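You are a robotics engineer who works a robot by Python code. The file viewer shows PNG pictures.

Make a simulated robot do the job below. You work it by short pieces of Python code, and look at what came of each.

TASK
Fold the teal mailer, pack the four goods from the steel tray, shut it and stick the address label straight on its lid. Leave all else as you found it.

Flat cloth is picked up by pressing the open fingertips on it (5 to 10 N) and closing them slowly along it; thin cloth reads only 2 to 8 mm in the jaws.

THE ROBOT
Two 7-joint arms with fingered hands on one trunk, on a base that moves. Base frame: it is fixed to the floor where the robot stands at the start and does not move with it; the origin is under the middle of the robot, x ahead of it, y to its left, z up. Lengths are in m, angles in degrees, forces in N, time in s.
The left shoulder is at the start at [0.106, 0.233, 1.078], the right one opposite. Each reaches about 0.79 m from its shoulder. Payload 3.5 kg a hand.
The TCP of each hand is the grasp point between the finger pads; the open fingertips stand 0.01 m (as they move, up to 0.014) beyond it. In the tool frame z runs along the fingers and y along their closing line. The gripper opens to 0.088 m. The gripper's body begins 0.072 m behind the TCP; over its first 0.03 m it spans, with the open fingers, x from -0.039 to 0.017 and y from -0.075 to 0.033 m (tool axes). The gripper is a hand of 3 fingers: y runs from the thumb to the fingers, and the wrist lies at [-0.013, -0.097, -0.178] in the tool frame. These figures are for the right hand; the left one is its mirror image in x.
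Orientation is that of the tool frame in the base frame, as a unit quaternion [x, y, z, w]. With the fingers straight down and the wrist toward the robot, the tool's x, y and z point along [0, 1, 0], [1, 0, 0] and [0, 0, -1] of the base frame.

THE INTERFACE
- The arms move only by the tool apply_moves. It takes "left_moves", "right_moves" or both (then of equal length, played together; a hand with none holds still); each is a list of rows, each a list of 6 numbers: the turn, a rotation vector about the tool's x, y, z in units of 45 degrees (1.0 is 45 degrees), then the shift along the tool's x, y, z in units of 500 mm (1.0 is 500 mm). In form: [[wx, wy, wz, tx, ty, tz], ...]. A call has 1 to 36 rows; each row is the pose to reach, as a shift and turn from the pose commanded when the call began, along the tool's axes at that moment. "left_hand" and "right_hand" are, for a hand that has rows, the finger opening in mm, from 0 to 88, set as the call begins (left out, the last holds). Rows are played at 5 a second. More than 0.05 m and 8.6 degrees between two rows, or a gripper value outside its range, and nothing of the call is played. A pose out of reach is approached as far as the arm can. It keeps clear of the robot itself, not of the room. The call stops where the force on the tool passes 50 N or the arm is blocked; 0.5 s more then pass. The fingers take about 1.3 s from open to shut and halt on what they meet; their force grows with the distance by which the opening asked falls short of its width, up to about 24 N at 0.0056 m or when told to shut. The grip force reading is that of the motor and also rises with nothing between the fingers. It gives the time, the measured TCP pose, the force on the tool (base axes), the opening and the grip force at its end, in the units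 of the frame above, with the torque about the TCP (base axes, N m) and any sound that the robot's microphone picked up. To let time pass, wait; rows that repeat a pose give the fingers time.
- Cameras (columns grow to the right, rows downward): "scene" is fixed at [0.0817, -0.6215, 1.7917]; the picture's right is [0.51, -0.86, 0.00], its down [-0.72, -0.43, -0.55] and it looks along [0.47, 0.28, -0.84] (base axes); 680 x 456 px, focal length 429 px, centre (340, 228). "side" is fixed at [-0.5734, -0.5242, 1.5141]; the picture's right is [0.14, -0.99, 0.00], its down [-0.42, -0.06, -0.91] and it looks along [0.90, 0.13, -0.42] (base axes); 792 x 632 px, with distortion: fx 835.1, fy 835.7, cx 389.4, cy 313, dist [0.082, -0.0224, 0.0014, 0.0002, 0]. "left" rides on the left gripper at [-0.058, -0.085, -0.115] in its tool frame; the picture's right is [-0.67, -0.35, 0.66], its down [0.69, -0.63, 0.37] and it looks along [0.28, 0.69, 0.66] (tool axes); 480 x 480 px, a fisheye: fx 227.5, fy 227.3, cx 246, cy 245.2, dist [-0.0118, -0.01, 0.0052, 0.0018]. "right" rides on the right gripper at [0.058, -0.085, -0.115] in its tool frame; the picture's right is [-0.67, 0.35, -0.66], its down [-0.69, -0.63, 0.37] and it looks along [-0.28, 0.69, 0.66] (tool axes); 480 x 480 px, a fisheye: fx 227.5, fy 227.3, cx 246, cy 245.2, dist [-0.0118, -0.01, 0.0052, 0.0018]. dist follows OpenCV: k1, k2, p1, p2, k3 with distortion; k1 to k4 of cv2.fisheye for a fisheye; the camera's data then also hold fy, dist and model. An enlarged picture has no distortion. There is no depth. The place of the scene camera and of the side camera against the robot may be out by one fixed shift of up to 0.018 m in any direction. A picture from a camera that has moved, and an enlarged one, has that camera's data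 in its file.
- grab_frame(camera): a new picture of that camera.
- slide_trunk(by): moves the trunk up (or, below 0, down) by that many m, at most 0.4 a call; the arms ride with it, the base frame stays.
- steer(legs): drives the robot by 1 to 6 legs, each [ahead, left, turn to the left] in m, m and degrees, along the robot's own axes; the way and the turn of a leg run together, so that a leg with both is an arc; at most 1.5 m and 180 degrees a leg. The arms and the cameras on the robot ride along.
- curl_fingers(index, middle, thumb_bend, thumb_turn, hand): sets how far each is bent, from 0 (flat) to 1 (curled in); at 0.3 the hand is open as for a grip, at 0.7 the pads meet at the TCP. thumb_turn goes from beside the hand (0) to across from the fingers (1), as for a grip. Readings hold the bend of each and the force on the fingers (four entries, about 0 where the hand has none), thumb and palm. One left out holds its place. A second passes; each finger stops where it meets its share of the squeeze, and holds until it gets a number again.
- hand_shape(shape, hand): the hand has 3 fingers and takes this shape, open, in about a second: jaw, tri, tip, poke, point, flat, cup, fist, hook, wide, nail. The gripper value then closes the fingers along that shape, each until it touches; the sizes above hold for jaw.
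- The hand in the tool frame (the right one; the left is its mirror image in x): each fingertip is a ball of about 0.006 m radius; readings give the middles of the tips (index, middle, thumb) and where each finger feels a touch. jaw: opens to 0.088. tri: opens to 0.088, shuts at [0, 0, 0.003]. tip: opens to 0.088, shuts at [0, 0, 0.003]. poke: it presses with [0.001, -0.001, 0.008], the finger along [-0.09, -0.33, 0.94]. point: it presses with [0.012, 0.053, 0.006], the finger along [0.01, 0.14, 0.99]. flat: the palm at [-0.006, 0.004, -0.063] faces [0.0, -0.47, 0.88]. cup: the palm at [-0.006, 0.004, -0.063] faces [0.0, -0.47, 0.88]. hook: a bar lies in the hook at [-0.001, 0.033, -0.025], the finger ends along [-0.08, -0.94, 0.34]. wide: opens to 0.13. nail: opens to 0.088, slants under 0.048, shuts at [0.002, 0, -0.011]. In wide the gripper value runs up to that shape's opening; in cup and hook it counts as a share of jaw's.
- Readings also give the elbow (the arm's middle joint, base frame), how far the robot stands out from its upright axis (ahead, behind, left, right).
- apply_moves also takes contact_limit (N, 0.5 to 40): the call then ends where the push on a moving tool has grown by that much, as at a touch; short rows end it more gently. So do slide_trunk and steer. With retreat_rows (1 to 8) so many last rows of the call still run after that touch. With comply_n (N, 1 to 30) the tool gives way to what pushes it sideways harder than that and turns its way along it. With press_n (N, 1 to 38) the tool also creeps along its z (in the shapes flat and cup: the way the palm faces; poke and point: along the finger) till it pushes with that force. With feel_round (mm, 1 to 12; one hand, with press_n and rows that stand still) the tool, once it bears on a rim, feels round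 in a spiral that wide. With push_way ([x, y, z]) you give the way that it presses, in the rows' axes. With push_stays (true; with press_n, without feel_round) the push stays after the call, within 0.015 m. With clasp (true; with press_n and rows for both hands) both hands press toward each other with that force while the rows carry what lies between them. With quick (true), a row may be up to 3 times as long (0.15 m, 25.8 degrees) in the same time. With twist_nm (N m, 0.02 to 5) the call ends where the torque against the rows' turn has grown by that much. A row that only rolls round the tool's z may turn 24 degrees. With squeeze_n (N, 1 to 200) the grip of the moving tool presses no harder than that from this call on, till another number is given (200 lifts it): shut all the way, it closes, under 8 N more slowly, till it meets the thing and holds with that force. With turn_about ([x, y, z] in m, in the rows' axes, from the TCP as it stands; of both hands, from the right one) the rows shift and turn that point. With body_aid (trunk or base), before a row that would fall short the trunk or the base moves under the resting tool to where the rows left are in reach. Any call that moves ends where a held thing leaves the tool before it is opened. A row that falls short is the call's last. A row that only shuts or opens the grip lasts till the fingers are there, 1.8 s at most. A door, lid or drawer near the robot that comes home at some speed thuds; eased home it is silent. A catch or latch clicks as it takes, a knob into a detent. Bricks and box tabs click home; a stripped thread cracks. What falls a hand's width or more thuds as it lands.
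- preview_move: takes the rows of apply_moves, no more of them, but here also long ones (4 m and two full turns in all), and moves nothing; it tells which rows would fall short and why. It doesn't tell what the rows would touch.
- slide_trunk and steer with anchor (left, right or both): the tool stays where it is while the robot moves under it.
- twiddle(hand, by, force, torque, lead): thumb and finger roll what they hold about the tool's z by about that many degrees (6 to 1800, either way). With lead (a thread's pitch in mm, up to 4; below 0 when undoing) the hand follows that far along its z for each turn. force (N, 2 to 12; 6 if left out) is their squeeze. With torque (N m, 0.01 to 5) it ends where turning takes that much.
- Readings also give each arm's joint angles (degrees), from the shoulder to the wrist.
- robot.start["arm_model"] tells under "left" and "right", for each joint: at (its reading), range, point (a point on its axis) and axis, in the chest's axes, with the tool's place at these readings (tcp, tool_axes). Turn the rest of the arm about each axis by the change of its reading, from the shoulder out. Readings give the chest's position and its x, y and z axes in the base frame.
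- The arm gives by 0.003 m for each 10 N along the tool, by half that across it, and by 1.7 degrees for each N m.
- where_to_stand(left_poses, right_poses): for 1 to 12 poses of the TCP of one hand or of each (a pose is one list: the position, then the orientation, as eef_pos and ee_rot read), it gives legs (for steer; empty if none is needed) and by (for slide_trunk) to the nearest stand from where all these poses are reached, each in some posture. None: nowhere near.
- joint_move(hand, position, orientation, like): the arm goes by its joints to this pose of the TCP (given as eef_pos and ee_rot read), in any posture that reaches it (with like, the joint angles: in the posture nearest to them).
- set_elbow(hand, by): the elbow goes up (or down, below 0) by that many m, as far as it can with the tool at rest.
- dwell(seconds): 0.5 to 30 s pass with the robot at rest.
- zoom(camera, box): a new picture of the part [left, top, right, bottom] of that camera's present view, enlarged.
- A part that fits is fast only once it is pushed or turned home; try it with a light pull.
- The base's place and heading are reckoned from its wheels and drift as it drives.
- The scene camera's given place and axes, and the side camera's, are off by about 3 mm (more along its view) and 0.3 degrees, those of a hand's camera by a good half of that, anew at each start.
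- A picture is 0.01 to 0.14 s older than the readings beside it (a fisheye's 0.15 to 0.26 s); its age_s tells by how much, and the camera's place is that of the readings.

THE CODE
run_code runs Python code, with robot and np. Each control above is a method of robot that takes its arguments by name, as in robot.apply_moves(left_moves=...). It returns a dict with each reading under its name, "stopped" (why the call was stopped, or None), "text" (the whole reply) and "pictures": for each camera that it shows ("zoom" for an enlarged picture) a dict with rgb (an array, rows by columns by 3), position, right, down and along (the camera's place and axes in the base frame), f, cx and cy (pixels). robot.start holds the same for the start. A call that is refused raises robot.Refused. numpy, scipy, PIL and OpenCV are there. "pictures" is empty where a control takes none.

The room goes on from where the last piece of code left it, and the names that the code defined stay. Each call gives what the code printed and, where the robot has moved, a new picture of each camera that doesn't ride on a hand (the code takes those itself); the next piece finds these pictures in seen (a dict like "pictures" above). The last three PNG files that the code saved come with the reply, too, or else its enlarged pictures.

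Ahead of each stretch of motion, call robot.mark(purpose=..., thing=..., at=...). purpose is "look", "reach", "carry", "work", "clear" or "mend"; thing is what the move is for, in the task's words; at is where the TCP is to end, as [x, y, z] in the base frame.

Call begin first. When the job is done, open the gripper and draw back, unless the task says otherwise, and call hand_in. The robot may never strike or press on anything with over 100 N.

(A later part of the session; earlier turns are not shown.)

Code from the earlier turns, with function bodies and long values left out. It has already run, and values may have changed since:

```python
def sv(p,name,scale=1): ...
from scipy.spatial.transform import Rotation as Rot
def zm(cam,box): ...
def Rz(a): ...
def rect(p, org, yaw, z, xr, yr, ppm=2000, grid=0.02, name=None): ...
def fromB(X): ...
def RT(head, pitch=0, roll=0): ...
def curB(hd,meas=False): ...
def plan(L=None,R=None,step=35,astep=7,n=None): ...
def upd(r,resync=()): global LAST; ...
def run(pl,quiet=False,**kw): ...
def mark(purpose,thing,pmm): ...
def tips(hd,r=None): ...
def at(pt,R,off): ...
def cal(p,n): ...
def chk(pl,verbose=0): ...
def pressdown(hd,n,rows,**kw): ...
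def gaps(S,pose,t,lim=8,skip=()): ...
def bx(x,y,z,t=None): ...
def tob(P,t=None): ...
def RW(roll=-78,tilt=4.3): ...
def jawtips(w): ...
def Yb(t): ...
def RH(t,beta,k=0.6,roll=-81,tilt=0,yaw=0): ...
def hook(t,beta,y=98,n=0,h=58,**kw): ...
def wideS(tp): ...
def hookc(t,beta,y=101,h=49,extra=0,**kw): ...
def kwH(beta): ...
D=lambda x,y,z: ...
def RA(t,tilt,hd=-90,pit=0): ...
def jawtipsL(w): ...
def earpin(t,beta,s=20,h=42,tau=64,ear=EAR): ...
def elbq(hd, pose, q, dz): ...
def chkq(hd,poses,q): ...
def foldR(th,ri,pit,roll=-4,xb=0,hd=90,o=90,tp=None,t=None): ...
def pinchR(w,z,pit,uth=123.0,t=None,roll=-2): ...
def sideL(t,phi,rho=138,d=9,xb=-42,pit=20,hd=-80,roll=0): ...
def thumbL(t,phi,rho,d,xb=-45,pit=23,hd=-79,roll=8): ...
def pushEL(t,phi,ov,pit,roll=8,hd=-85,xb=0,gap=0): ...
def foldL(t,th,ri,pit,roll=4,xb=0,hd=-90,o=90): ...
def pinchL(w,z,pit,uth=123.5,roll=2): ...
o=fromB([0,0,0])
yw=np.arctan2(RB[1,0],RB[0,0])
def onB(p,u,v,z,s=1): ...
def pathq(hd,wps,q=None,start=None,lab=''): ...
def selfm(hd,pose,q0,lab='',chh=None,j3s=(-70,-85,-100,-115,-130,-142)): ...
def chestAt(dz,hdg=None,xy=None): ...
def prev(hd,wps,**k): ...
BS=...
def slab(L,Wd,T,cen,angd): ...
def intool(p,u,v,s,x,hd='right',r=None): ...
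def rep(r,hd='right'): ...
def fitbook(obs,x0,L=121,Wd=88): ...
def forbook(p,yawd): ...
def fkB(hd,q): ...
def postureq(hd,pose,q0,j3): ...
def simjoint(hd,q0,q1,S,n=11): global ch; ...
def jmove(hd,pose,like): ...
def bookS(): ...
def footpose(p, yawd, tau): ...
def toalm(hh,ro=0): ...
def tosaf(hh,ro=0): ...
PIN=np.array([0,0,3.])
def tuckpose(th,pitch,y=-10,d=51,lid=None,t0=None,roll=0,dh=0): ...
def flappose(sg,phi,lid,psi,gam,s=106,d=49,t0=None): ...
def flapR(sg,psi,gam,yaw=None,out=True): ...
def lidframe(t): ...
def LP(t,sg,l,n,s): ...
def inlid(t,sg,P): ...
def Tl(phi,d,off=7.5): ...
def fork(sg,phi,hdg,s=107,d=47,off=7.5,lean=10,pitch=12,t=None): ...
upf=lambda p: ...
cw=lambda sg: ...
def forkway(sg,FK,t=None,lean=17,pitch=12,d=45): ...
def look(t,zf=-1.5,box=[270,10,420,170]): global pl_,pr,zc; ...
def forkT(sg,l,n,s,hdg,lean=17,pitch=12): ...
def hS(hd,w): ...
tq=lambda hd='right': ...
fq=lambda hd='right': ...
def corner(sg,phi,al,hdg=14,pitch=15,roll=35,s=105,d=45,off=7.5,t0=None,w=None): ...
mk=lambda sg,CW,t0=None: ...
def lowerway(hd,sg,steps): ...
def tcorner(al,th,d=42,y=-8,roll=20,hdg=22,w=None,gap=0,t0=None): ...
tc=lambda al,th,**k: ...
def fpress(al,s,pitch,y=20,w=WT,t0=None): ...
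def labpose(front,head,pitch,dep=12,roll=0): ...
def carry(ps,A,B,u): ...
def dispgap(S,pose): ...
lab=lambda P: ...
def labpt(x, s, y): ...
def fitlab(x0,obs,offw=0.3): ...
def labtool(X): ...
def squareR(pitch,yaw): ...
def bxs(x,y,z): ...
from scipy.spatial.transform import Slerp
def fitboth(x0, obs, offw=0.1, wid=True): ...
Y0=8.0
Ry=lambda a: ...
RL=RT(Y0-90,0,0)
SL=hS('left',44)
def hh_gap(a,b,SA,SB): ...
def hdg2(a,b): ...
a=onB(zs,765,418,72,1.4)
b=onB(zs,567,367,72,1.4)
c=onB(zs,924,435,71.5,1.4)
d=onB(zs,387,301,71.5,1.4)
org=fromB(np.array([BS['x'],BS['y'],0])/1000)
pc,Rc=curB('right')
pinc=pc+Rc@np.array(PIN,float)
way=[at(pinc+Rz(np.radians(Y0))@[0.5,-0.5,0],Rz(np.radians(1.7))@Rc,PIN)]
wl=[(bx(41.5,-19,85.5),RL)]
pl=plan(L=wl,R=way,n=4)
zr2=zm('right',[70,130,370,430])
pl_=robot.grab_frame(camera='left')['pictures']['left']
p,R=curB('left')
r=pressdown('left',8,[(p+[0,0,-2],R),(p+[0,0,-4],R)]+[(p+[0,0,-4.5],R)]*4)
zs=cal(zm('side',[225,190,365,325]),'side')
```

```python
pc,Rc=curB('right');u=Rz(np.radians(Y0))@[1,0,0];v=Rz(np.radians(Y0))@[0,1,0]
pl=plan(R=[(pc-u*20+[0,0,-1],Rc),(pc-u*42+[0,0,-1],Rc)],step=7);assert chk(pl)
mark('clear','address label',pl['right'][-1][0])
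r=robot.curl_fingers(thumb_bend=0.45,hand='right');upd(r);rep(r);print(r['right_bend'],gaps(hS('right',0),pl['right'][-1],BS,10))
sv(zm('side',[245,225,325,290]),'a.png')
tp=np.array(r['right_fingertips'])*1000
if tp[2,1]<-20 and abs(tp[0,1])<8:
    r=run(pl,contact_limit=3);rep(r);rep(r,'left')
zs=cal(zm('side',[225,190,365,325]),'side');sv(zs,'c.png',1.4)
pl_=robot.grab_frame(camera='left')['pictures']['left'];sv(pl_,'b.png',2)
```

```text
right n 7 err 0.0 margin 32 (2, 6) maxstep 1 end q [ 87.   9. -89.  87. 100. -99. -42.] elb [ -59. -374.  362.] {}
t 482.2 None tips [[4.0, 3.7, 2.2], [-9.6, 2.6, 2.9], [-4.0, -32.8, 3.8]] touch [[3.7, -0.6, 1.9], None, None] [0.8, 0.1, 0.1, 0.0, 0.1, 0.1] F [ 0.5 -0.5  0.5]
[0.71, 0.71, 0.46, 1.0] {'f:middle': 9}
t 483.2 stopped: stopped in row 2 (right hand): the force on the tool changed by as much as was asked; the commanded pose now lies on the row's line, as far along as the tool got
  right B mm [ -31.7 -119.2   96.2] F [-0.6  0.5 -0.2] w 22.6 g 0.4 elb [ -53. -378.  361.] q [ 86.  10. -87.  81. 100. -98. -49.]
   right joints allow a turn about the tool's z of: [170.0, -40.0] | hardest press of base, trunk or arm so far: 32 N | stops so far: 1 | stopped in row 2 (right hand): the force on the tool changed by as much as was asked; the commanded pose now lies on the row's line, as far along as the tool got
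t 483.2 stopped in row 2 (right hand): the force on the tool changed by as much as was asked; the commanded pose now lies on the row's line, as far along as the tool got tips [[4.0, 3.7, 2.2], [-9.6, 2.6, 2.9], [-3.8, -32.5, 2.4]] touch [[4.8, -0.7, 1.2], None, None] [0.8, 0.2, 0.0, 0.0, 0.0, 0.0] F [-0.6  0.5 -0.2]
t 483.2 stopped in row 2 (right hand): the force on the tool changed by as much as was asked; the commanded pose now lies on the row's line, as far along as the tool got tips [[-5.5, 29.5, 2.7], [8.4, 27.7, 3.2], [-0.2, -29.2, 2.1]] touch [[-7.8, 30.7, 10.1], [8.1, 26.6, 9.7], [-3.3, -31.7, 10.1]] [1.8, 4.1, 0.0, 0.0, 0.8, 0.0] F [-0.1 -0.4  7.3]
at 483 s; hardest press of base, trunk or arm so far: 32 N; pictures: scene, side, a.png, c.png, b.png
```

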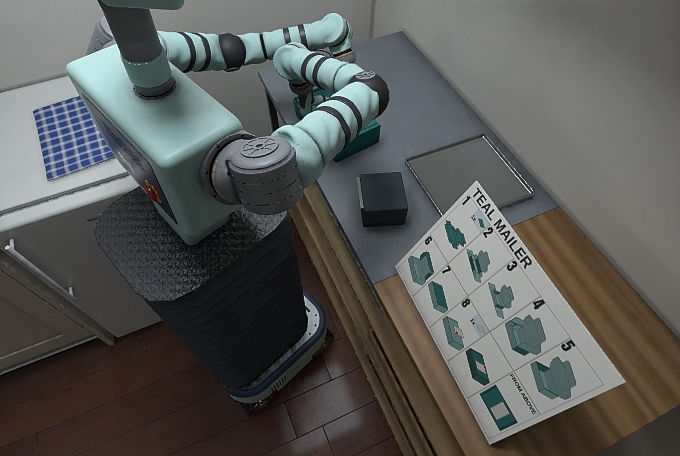

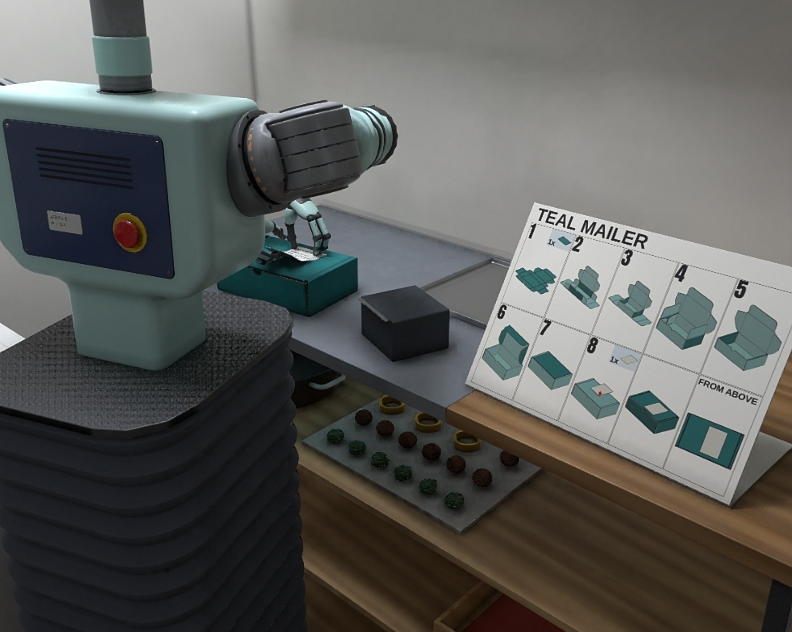

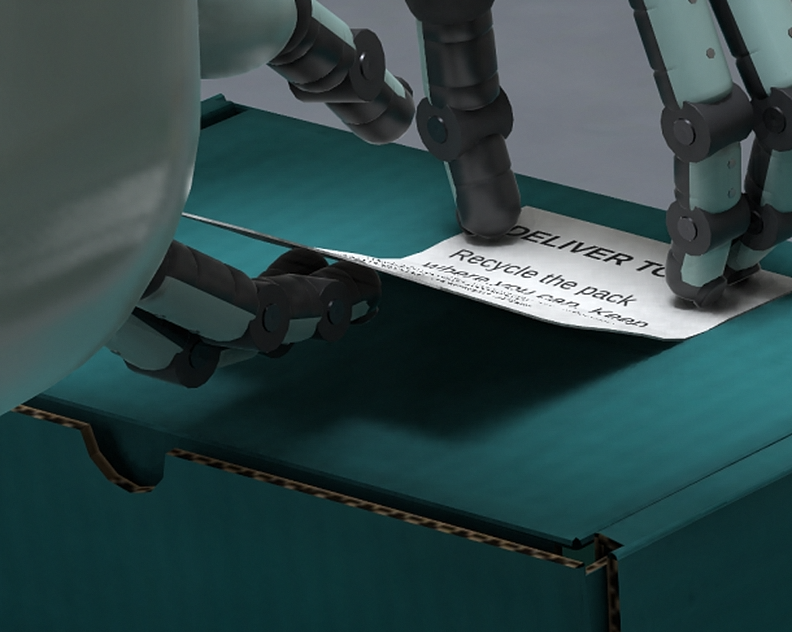

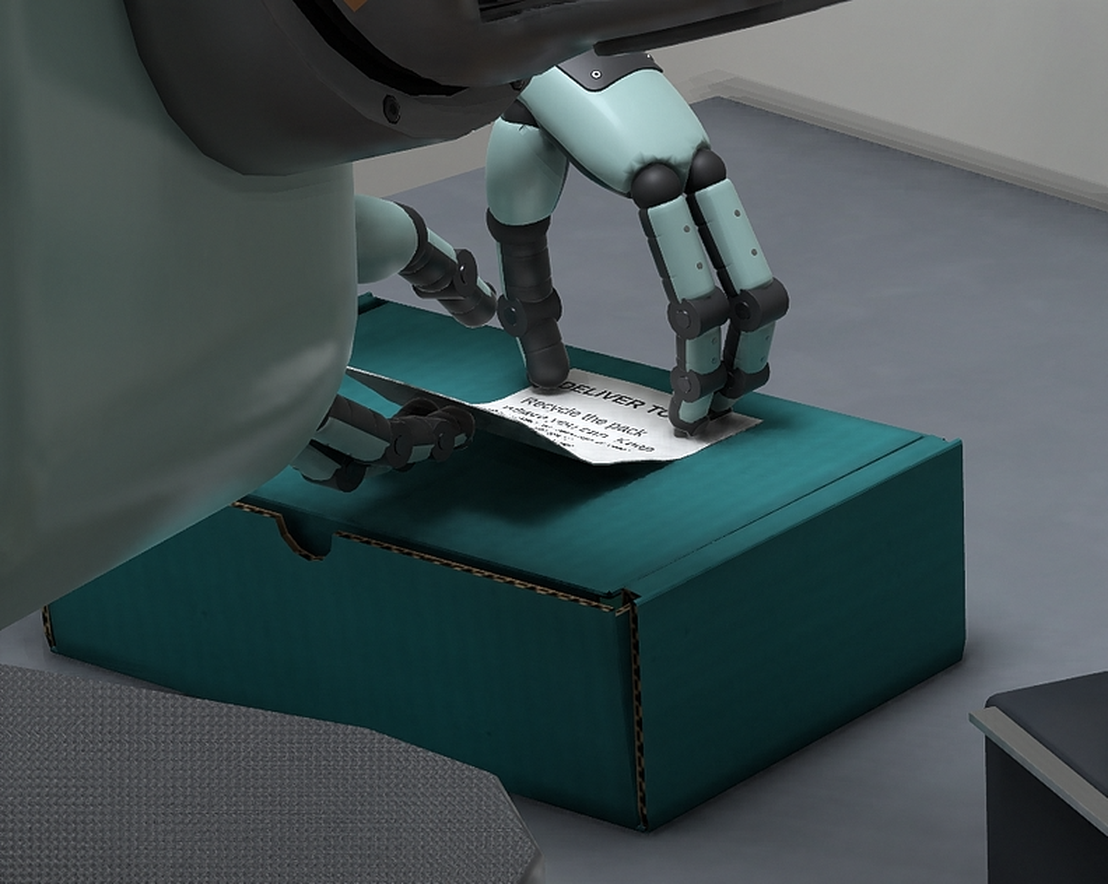

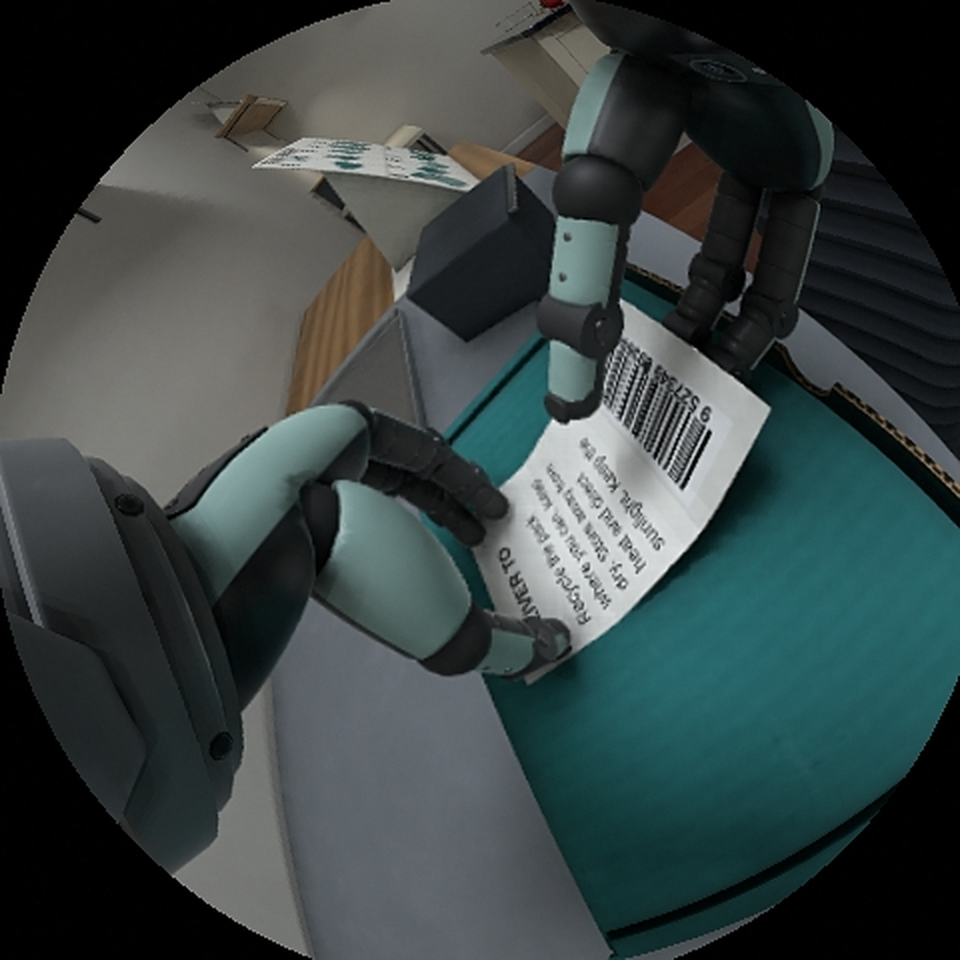

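```python
print(r['text'])
import shutil;shutil.copy('a.png','a_prev.png')
sv(zm('side',[245,225,325,290]),'a.png')
zr2=zm('right',[70,130,370,430])
rect(zr2,org,yw+np.radians(Y0),o[2]+.072,(-.09,.09),(-.125,.125),4400,0.02,'b.png')
sv(zm('right',[175,225,315,365]),'c.png',2)
```

```text
time: 483.2
left_eef_pos: [0.929, -0.1498, 0.9325]
left_ee_rot: [0.973, -0.23, 0.003, 0.0]
left_force: [-0.3, -0.3, 7.3]
left_still pressing with: 8
left_ft_torque: [-0.13, 0.02, 0.01]
left_gripper_width: 0.0443
left_grip_force: 0.0
left_shape: jaw
left_bend: [0.49, 0.51, 0.5, 1.0]
left_finger forces: [1.8, 4.1, 0.0, 0.0, 0.8, 0.0]
left_fingertips: [[-0.0055, 0.0295, 0.0027], [0.0084, 0.0277, 0.0032], [-0.0002, -0.0292, 0.0021]]
left_touch: [[-0.0078, 0.0307, 0.0101], [0.0081, 0.0266, 0.0097], [-0.0033, -0.0317, 0.0101]]
left_joint angles: [57.5, 20.2, -35.9, 59.3, 110.5, -98.1, -39.2]
left_elbow: [0.7707, 0.1326, 1.1053]
right_eef_pos: [0.8567, -0.115, 0.9467]
right_ee_rot: [-0.499, 0.75, -0.383, 0.207]
right_force: [-0.2, 0.7, -0.2]
right_ft_torque: [-0.03, 0.01, 0.01]
right_gripper_width: 0.0226
right_grip_force: 0.4
right_shape: fingers
right_bend: [0.71, 0.71, 0.46, 1.0]
right_finger forces: [0.8, 0.2, 0.0, 0.0, 0.0, 0.0]
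right_fingertips: [[0.004, 0.0037, 0.0022], [-0.0096, 0.0026, 0.0029], [-0.0038, -0.0325, 0.0024]]
right_touch: [[0.0048, -0.0007, 0.0012], -, -]
right_joint angles: [86.5, 9.6, -87.3, 81.1, 99.7, -98.2, -48.8]
right_elbow: [0.6915, -0.3159, 1.2117]
right joints allow a turn about the tool's z of: [170.0, -40.0]
trunk travel left (down, up): [-0.32, 0.134]
robot x, y, heading: [0.4111, -0.0601, -15.1]
stands out: [0.615, 0.258, 0.358, 0.306]
chest position: [0.3969, -0.0557, 1.244]
chest axes: [[0.9644, -0.2593, -0.0517], [0.2596, 0.9657, -0.0006], [0.0501, -0.0129, 0.9987]]
hardest press of base, trunk or arm so far: 32 N
stops so far: 1
stopped in row 2 (right hand): the force on the tool changed by as much as was asked; the commanded pose now lies on the row's line, as far along as the tool got
at 483 s; hardest press of base, trunk or arm so far: 32 N; pictures: a.png, b.png, c.png
```

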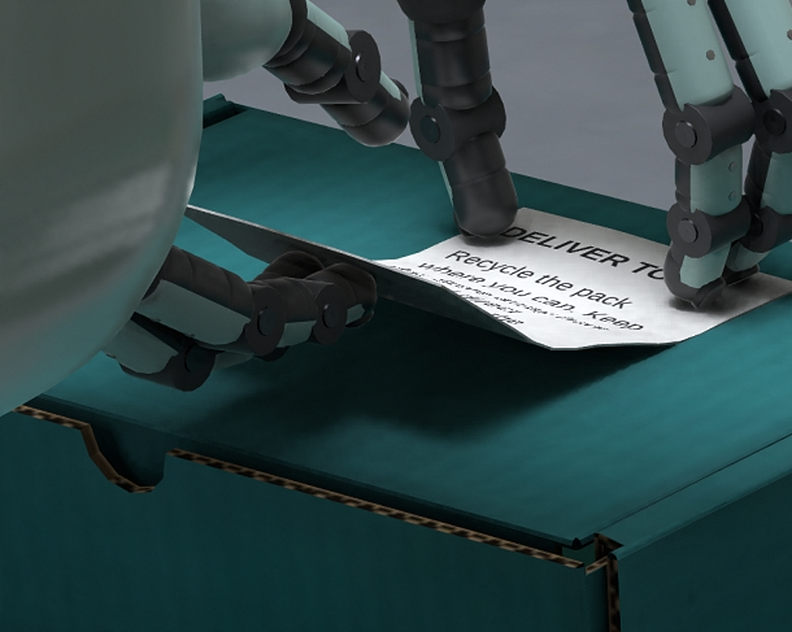

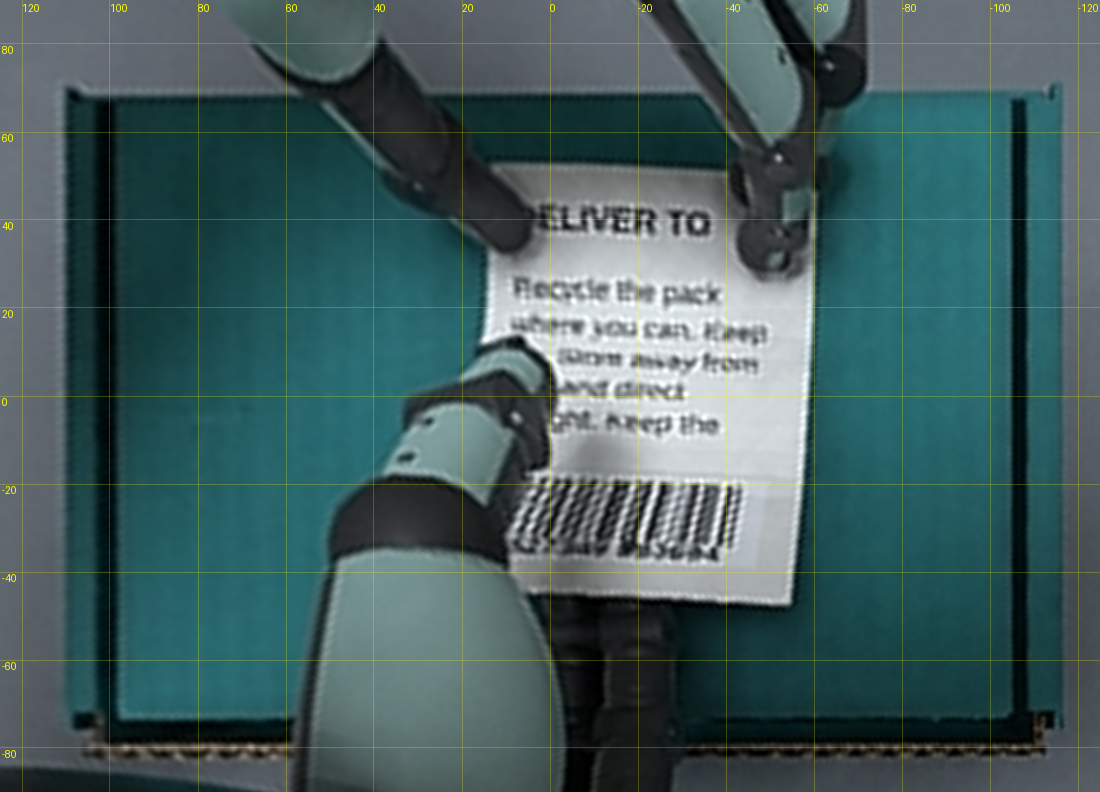

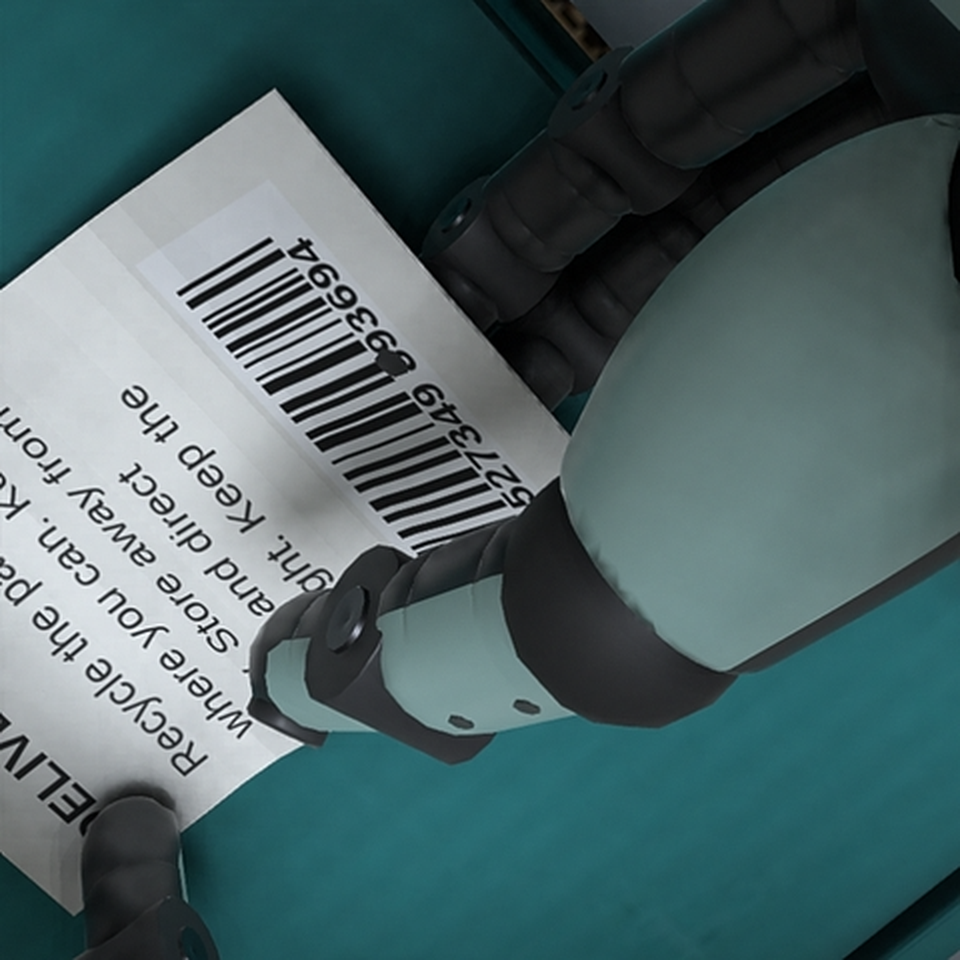

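```python
p,R=curB('left')
mark('work','address label',p)
r=pressdown('left',15,[(p,R)]*4);rep(r,'left')
pc,Rc=curB('right');print(tob(pc))
mark('clear','address label',pc-u*42)
pl={'right':[(pc-u*d+[0,0,-0.1*d],Rc) for d in (1,2,3,4,5,6,7,7)]}
r=run(pl,contact_limit=7);rep(r);rep(r,'left')
sv(zm('side',[245,225,325,290]),'a.png')
sv(zm('right',[175,225,315,365]),'c.png',2)
```

```text
t 484.4 stopped: None
  left B mm [  47.4 -106.4   82. ] F [-3.1  0.4 14.1] w 44.1 g 0.1 elb [-239.   35.  251.] q [ 58.  20. -36.  59. 110. -98. -40.]
   left joints allow a turn about the tool's z of: [30.0, -60.0] | hardest press of base, trunk or arm so far: 32 N | stops so far: 1
t 484.4 None tips [[-5.4, 27.4, 2.2], [9.1, 28.3, 2.2], [-0.3, -28.9, 2.8]] touch [[-9.4, 30.5, 10.7], [7.3, 26.1, 9.3], [-3.1, -32.2, 10.8]] [7.1, 3.0, 0.0, 0.0, 3.7, 0.0] F [-3.1  0.4 14.1]
[-38.3731 -18.3402  96.2   ]
t 487.4 stopped: None
  right B mm [ -37.7 -121.8   96.6] F [-0.3 -0.2  0.2] w 24.0 g 0.1 elb [ -55. -379.  360.] q [ 86.   9. -88.  82. 100. -98. -48.]
   right joints allow a turn about the tool's z of: [170.0, -40.0] | hardest press of base, trunk or arm so far: 32 N | stops so far: 1
t 487.4 None tips [[4.0, 3.7, 2.2], [-9.6, 2.6, 2.9], [-3.6, -34.4, 2.3]] touch None [0.1, 0.1, 0.0, 0.1, 0.0, 0.0] F [-0.3 -0.2  0.2]
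t 487.4 None tips [[-5.4, 27.4, 2.2], [9.1, 28.3, 2.2], [-0.3, -28.9, 2.8]] touch [[-7.8, 29.8, 9.7], [7.5, 28.1, 9.8], [-3.5, -31.5, 9.3]] [3.0, 6.3, 0.0, 0.0, 6.8, 0.1] F [-0.9  2.  15.6]
at 487 s; hardest press of base, trunk or arm so far: 32 N; pictures: scene, side, a.png, c.png
```

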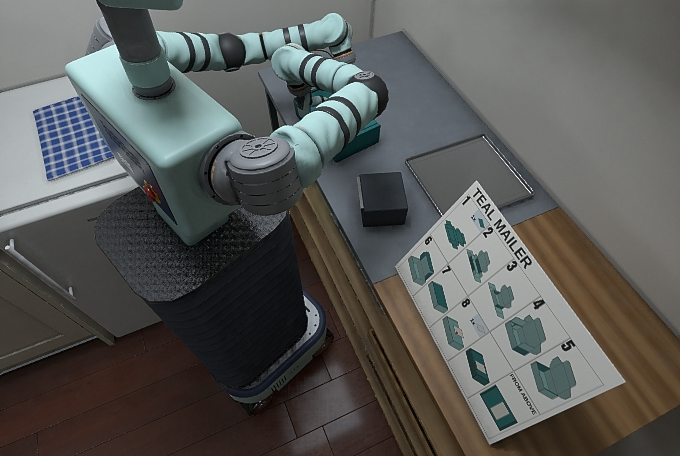

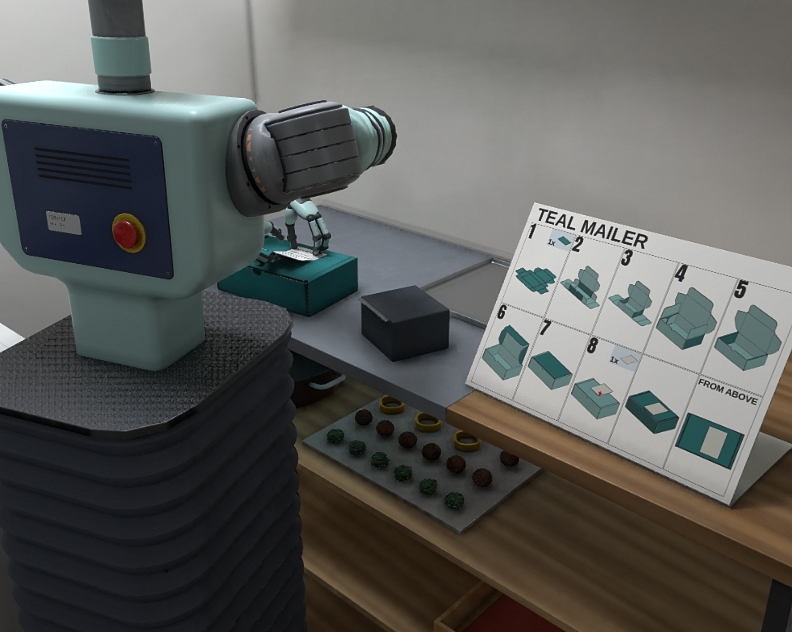

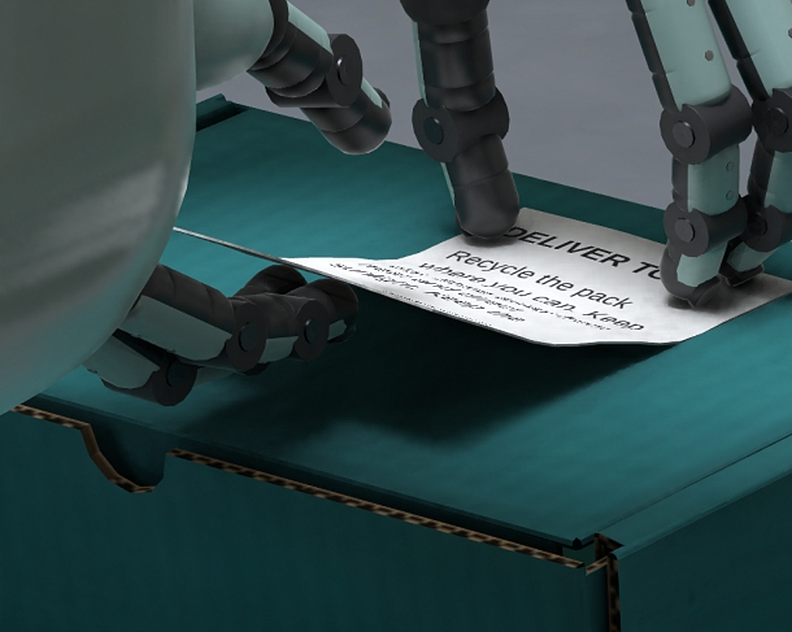

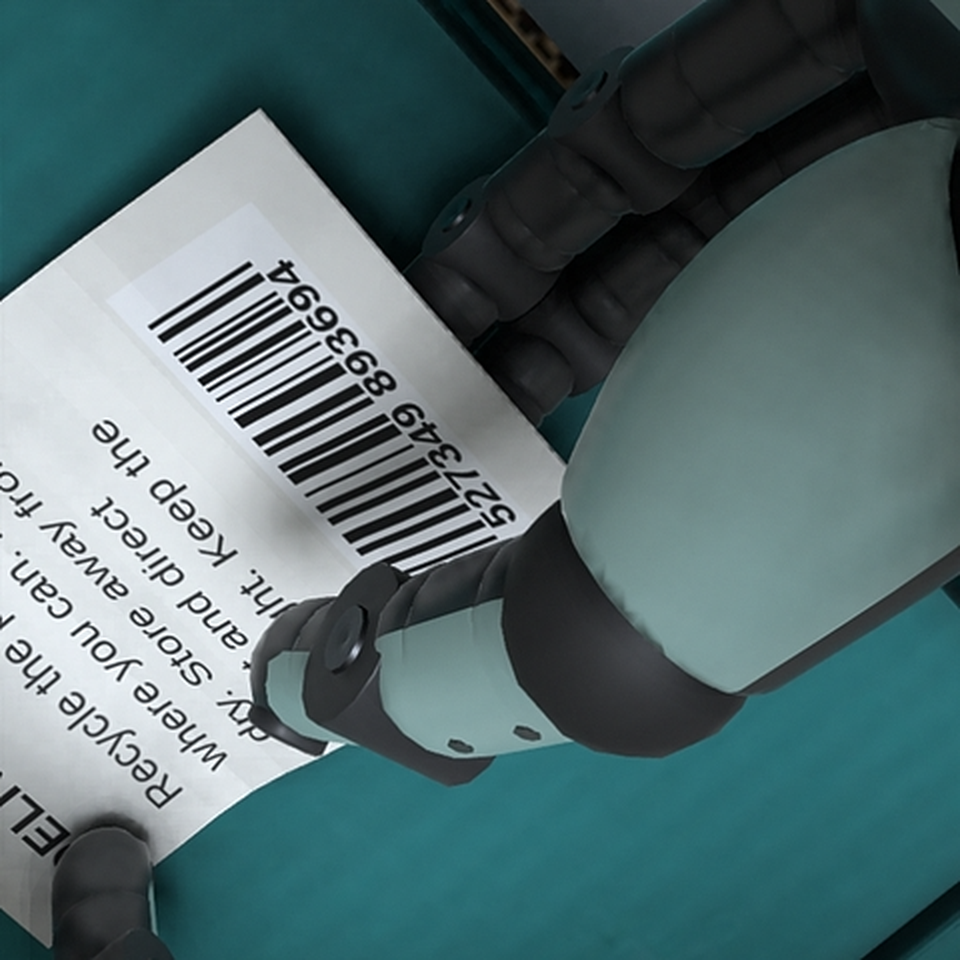

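```python
pc,Rc=curB('right')
pl=plan(R=[(pc-u*26,Rc),(pc-u*36+[0,0,3],Rc)],step=6);assert chk(pl)
mark('clear','address label',bx(-70,-165,150))
r=run(pl,contact_limit=4);rep(r);rep(r,'left')
sv(zm('side',[235,220,335,300]),'a.png')
pl_=robot.grab_frame(camera='left')['pictures']['left'];sv(pl_,'b.png',2)
```

```text
right n 7 err 0.0 margin 31 (2, 6) maxstep 1 end q [ 88.   8. -89.  87. 101. -99. -41.] elb [ -61. -372.  364.] {}
t 489.4 stopped: None
  right B mm [ -73.6 -125.2  100.1] F [0.  1.  0.1] w 24.0 g 0.0 elb [ -57. -370.  365.] q [  88.    8.  -89.   88.  101. -100.  -40.]
   right joints allow a turn about the tool's z of: [180.0, -40.0] | hardest press of base, trunk or arm so far: 32 N | stops so far: 1
t 489.4 None tips [[4.0, 3.7, 2.2], [-9.6, 2.6, 2.9], [-3.6, -34.4, 2.3]] touch None [0.0, 0.1, 0.1, 0.0, 0.1, 0.1] F [0.  1.  0.1]
t 489.4 None tips [[-4.0, 28.3, 2.8], [9.1, 28.3, 2.2], [-0.3, -28.9, 2.8]] touch [None, [7.3, 26.7, 9.8], [-3.1, -31.7, 10.0]] [0.1, 9.3, 0.0, 0.1, 6.4, 0.0] F [ 0.1  0.2 15.9]
at 489 s; hardest press of base, trunk or arm so far: 32 N; pictures: scene, side, a.png, b.png
```

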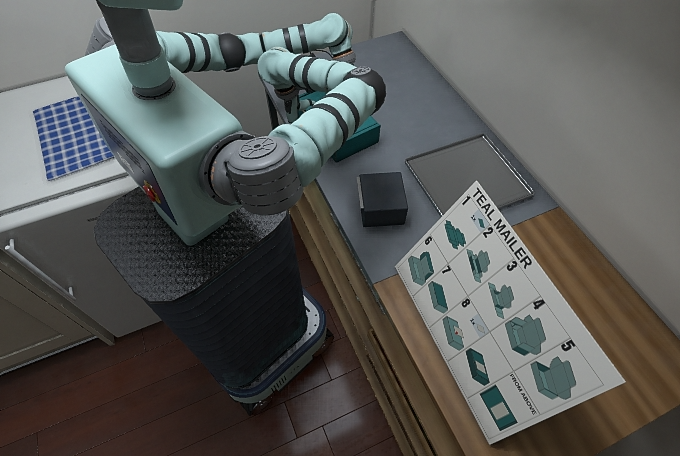

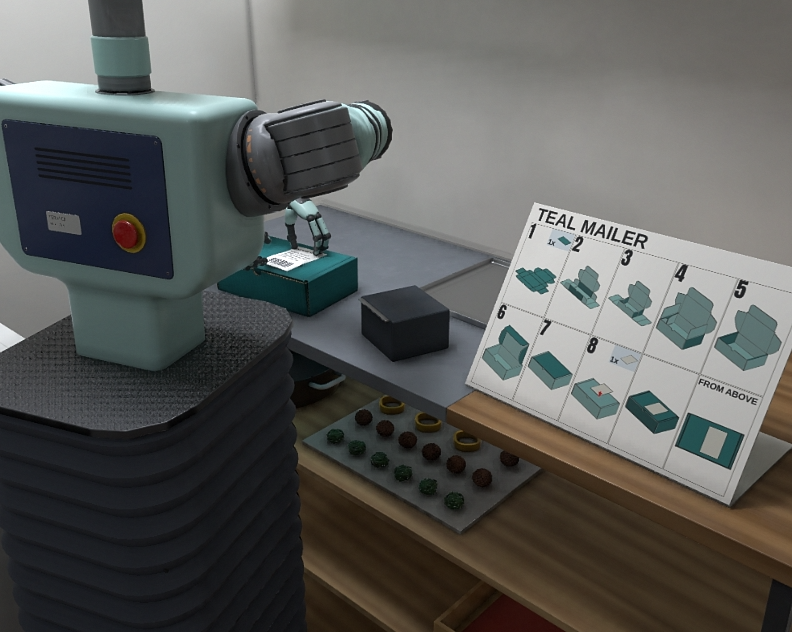

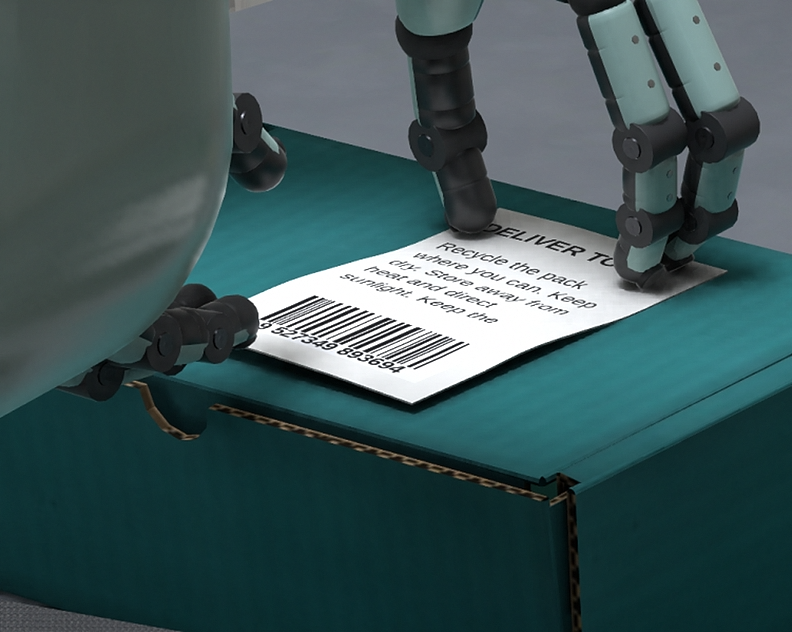

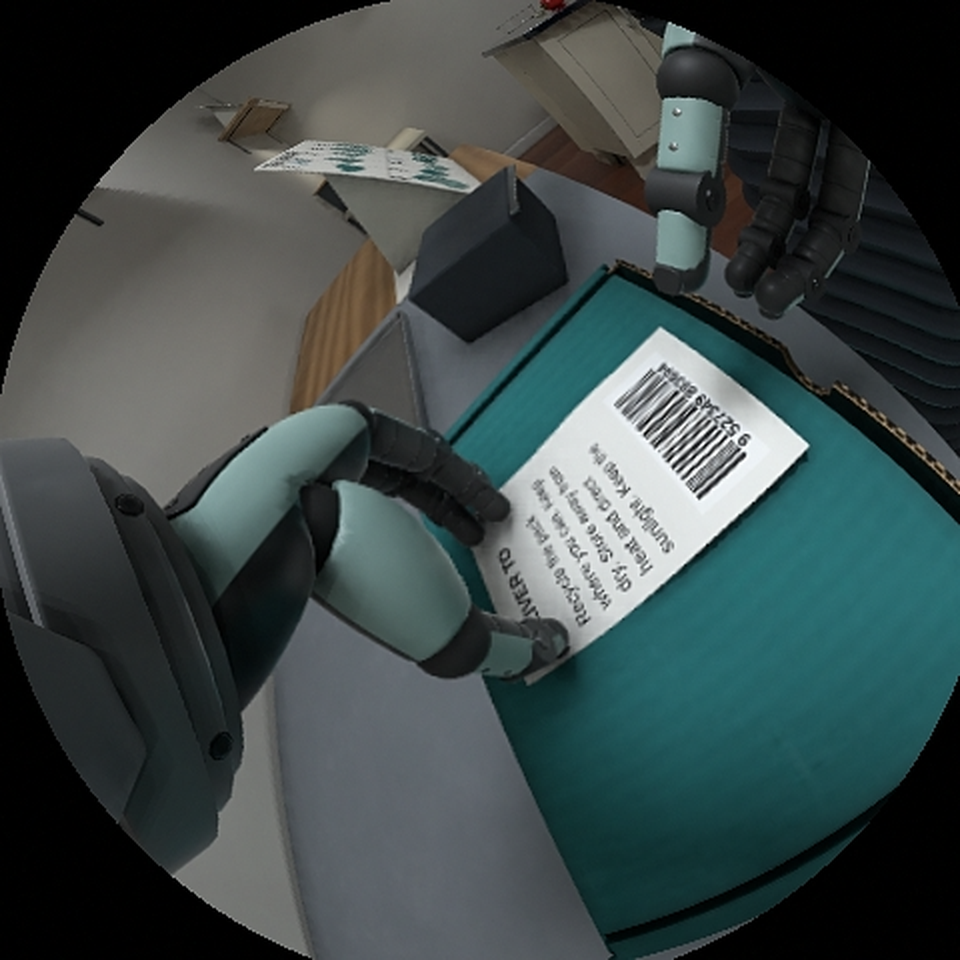

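```python
pc,Rc=curB('right');Rr=RT(178,-50,0)
pts=[(-84,-24,118),(-84,-42,140),(-78,-75,155),(-68,-120,163),(-58,-170,165)]
sl=Slerp([0,1],Rot.from_matrix([Rc,Rr]))
way=[(bx(*q_),sl(t).as_matrix()) for q_,t in zip(pts,(0.05,0.2,0.45,0.75,1))]
pl=plan(R=way,step=22);assert chk(pl)
SR=hS('right',50);print([gaps(SR,q_,BS,10) for q_ in pl['right'][:3]],[hh_gap(curB('left'),b,SL,SR) for b in pl['right'][::2]])
mark('clear','address label',way[-1][0])
r=run(pl,right_hand=50);rep(r)
z0=zm('side',[235,220,335,300])
p,R=curB('left')
mark('work','address label',bx(-44,-21,80.5))
r=pressdown('left',8,[(p,R),(p,R)]+[(p-u*d,R) for d in (1.5,3.5,6,8)]);rep(r,'left');print(fq('left'),tob(curB('left')[0]))
z1=zm('side',[235,220,335,300]);sv(z0,'a.png');sv(z1,'b.png')
```

```text
right n 9 err 0.0 margin 26 (4, 8) maxstep 4 end q [ 90.  40. -87. 118. 106. -99. -30.] elb [ -10. -519.  424.] {}
[{}, {}, {}] [(84, 'thumb', 'thumbT'), (82, 'index', 'thumbT'), (88, 'index', 'thumbT'), (107, 'index', 'thumbT'), (135, 'index', 'thumbT')]
  ! right off by 3.6 mm 0.7 deg
t 491.9 stopped: None
  right B mm [ -28.8 -275.5  165.1] F [-0.4  0.3 -0.6] w 49.0 g 0.1 elb [  -5. -523.  424.] q [ 90.  41. -86. 120. 106. -99. -30.]
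   right joints allow a turn about the tool's z of: [210.0, -210.0] | hardest press of base, trunk or arm so far: 32 N | stops so far: 1
t 491.9 None tips [[5.0, 30.2, 3.5], [-9.7, 29.8, 2.9], [0.1, -32.3, 2.7]] touch None [0.0, 0.0, 0.0, 0.0, 0.0, 0.0] F [-0.4  0.3 -0.6]
t 493.6 stopped: None
  left B mm [  40.  -109.5   81.4] F [2.5 0.1 7. ] w 44.9 g 0.0 elb [-247.   41.  247.] q [ 56.  21. -36.  63. 110. -98. -37.]
   left joints allow a turn about the tool's z of: [40.0, -160.0] | hardest press of base, trunk or arm so far: 32 N | stops so far: 1
t 493.6 None tips [[-4.9, 28.2, 2.8], [10.2, 28.1, 3.2], [-0.1, -29.0, 3.3]] touch [None, [7.0, 28.9, 9.4], [-3.2, -32.2, 10.1]] [0.0, 6.1, 0.0, 0.1, 1.0, 0.0] F [2.5 0.1 7. ]
[ 2.5 -0.2  7. ] [ 33.9885 -18.748   81.4   ]
at 494 s; hardest press of base, trunk or arm so far: 32 N; pictures: scene, side, a.png, b.png
```

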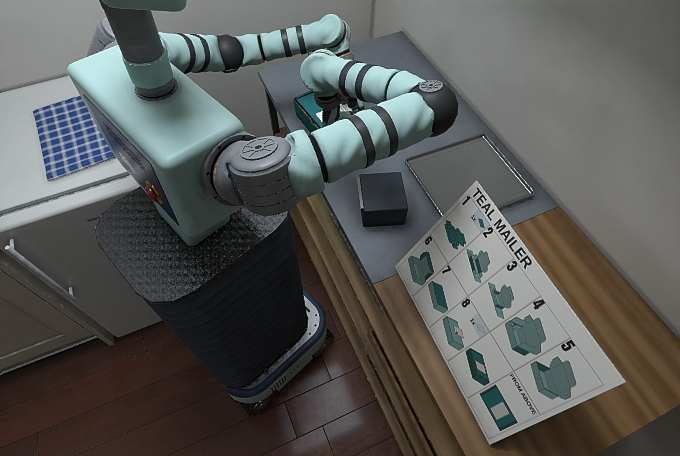

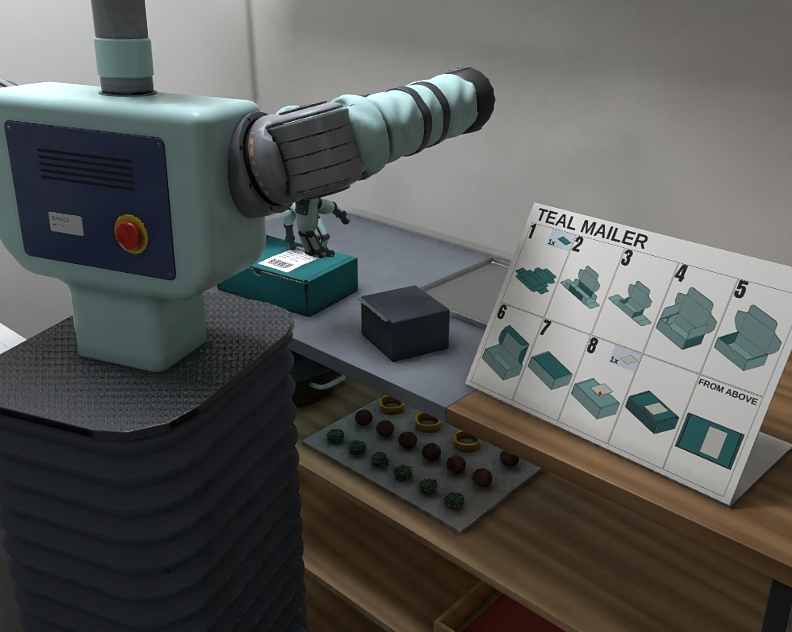

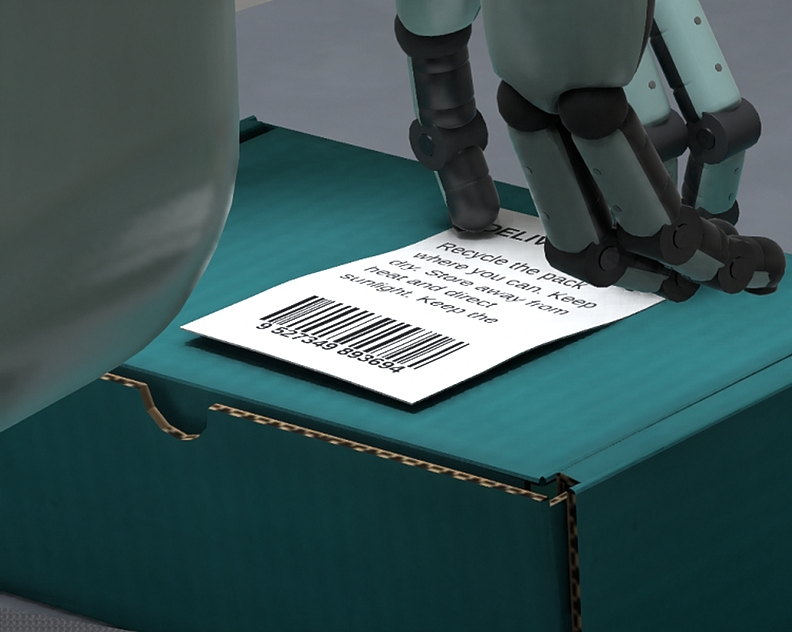

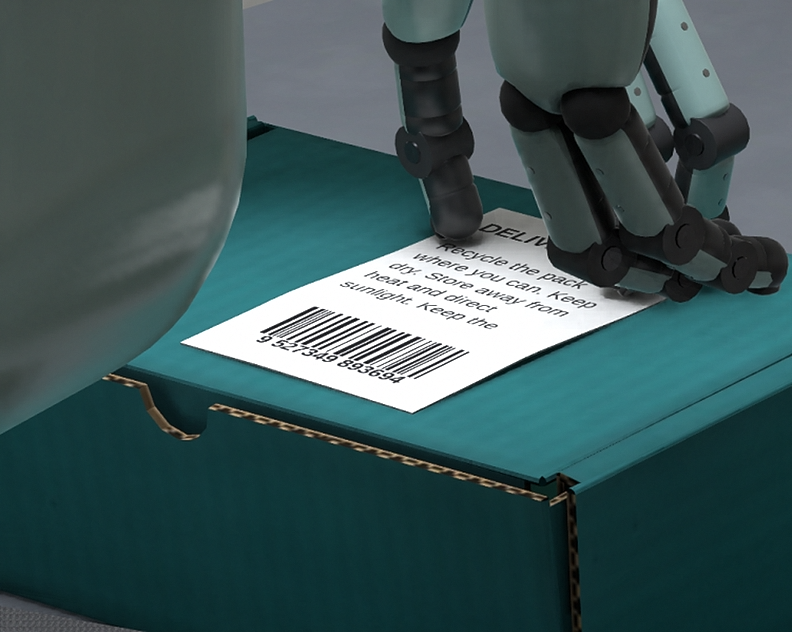

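```python
p,R=curB('left');RL2=RT(Y0-90,0.8,0);e_=bx(-47,-18,p[2])
rows=[(p+(e_-p)*t,RL2) for t in np.linspace(0,1,13)[1:]]+[(e_,RL2)]
assert chk({'left':rows})
print([hh_gap(a,curB('right'),SL,SR) for a in rows[::4]])
r=pressdown('left',10,rows);rep(r,'left');print(fq('left'),tob(curB('left')[0]))
sv(zm('side',[235,220,335,300]),'a.png')
zr2=zm('right',[130,170,400,440]);rect(zr2,org,yw+np.radians(Y0),o[2]+.072,(-.09,.09),(-.125,.125),4400,0.02,'b.png')
pl_=robot.grab_frame(camera='left')['pictures']['left'];rect(pl_,org,yw+np.radians(Y0),o[2]+.072,(-.09,.09),(-.125,.125),4400,0.02,'c.png')
```

```text
left n 13 err 0.0 margin 45 (2, 0) maxstep 3 end q [ 45.  30. -37.  89. 110. -97. -26.] elb [-306.   83.  213.] {}
[(124, 'index', 'middleT'), (108, 'index', 'middleT'), (95, 'index', 'middleT'), (89, 'index', 'middleT')]
t 496.6 stopped: None
  left B mm [ -40.4 -118.8   81.4] F [ 3.   0.  10.1] w 43.9 g 0.1 elb [-307.   81.  213.] q [ 45.  31. -38.  89. 111. -97. -26.]
   left joints allow a turn about the tool's z of: [160.0, -130.0] | hardest press of base, trunk or arm so far: 32 N | stops so far: 1
t 496.6 None tips [[-4.9, 28.2, 2.8], [9.0, 28.6, 3.6], [-1.3, -29.2, 1.6]] touch [None, [7.9, 26.7, 9.7], [-4.2, -31.6, 9.7]] [0.0, 0.8, 0.0, 0.0, 10.1, 0.0] F [ 3.   0.  10.1]
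[ 3.  -0.4 10.1] [-46.9218 -16.7218  81.4   ]
at 497 s; hardest press of base, trunk or arm so far: 32 N; pictures: scene, side, a.png, b.png, c.png
```

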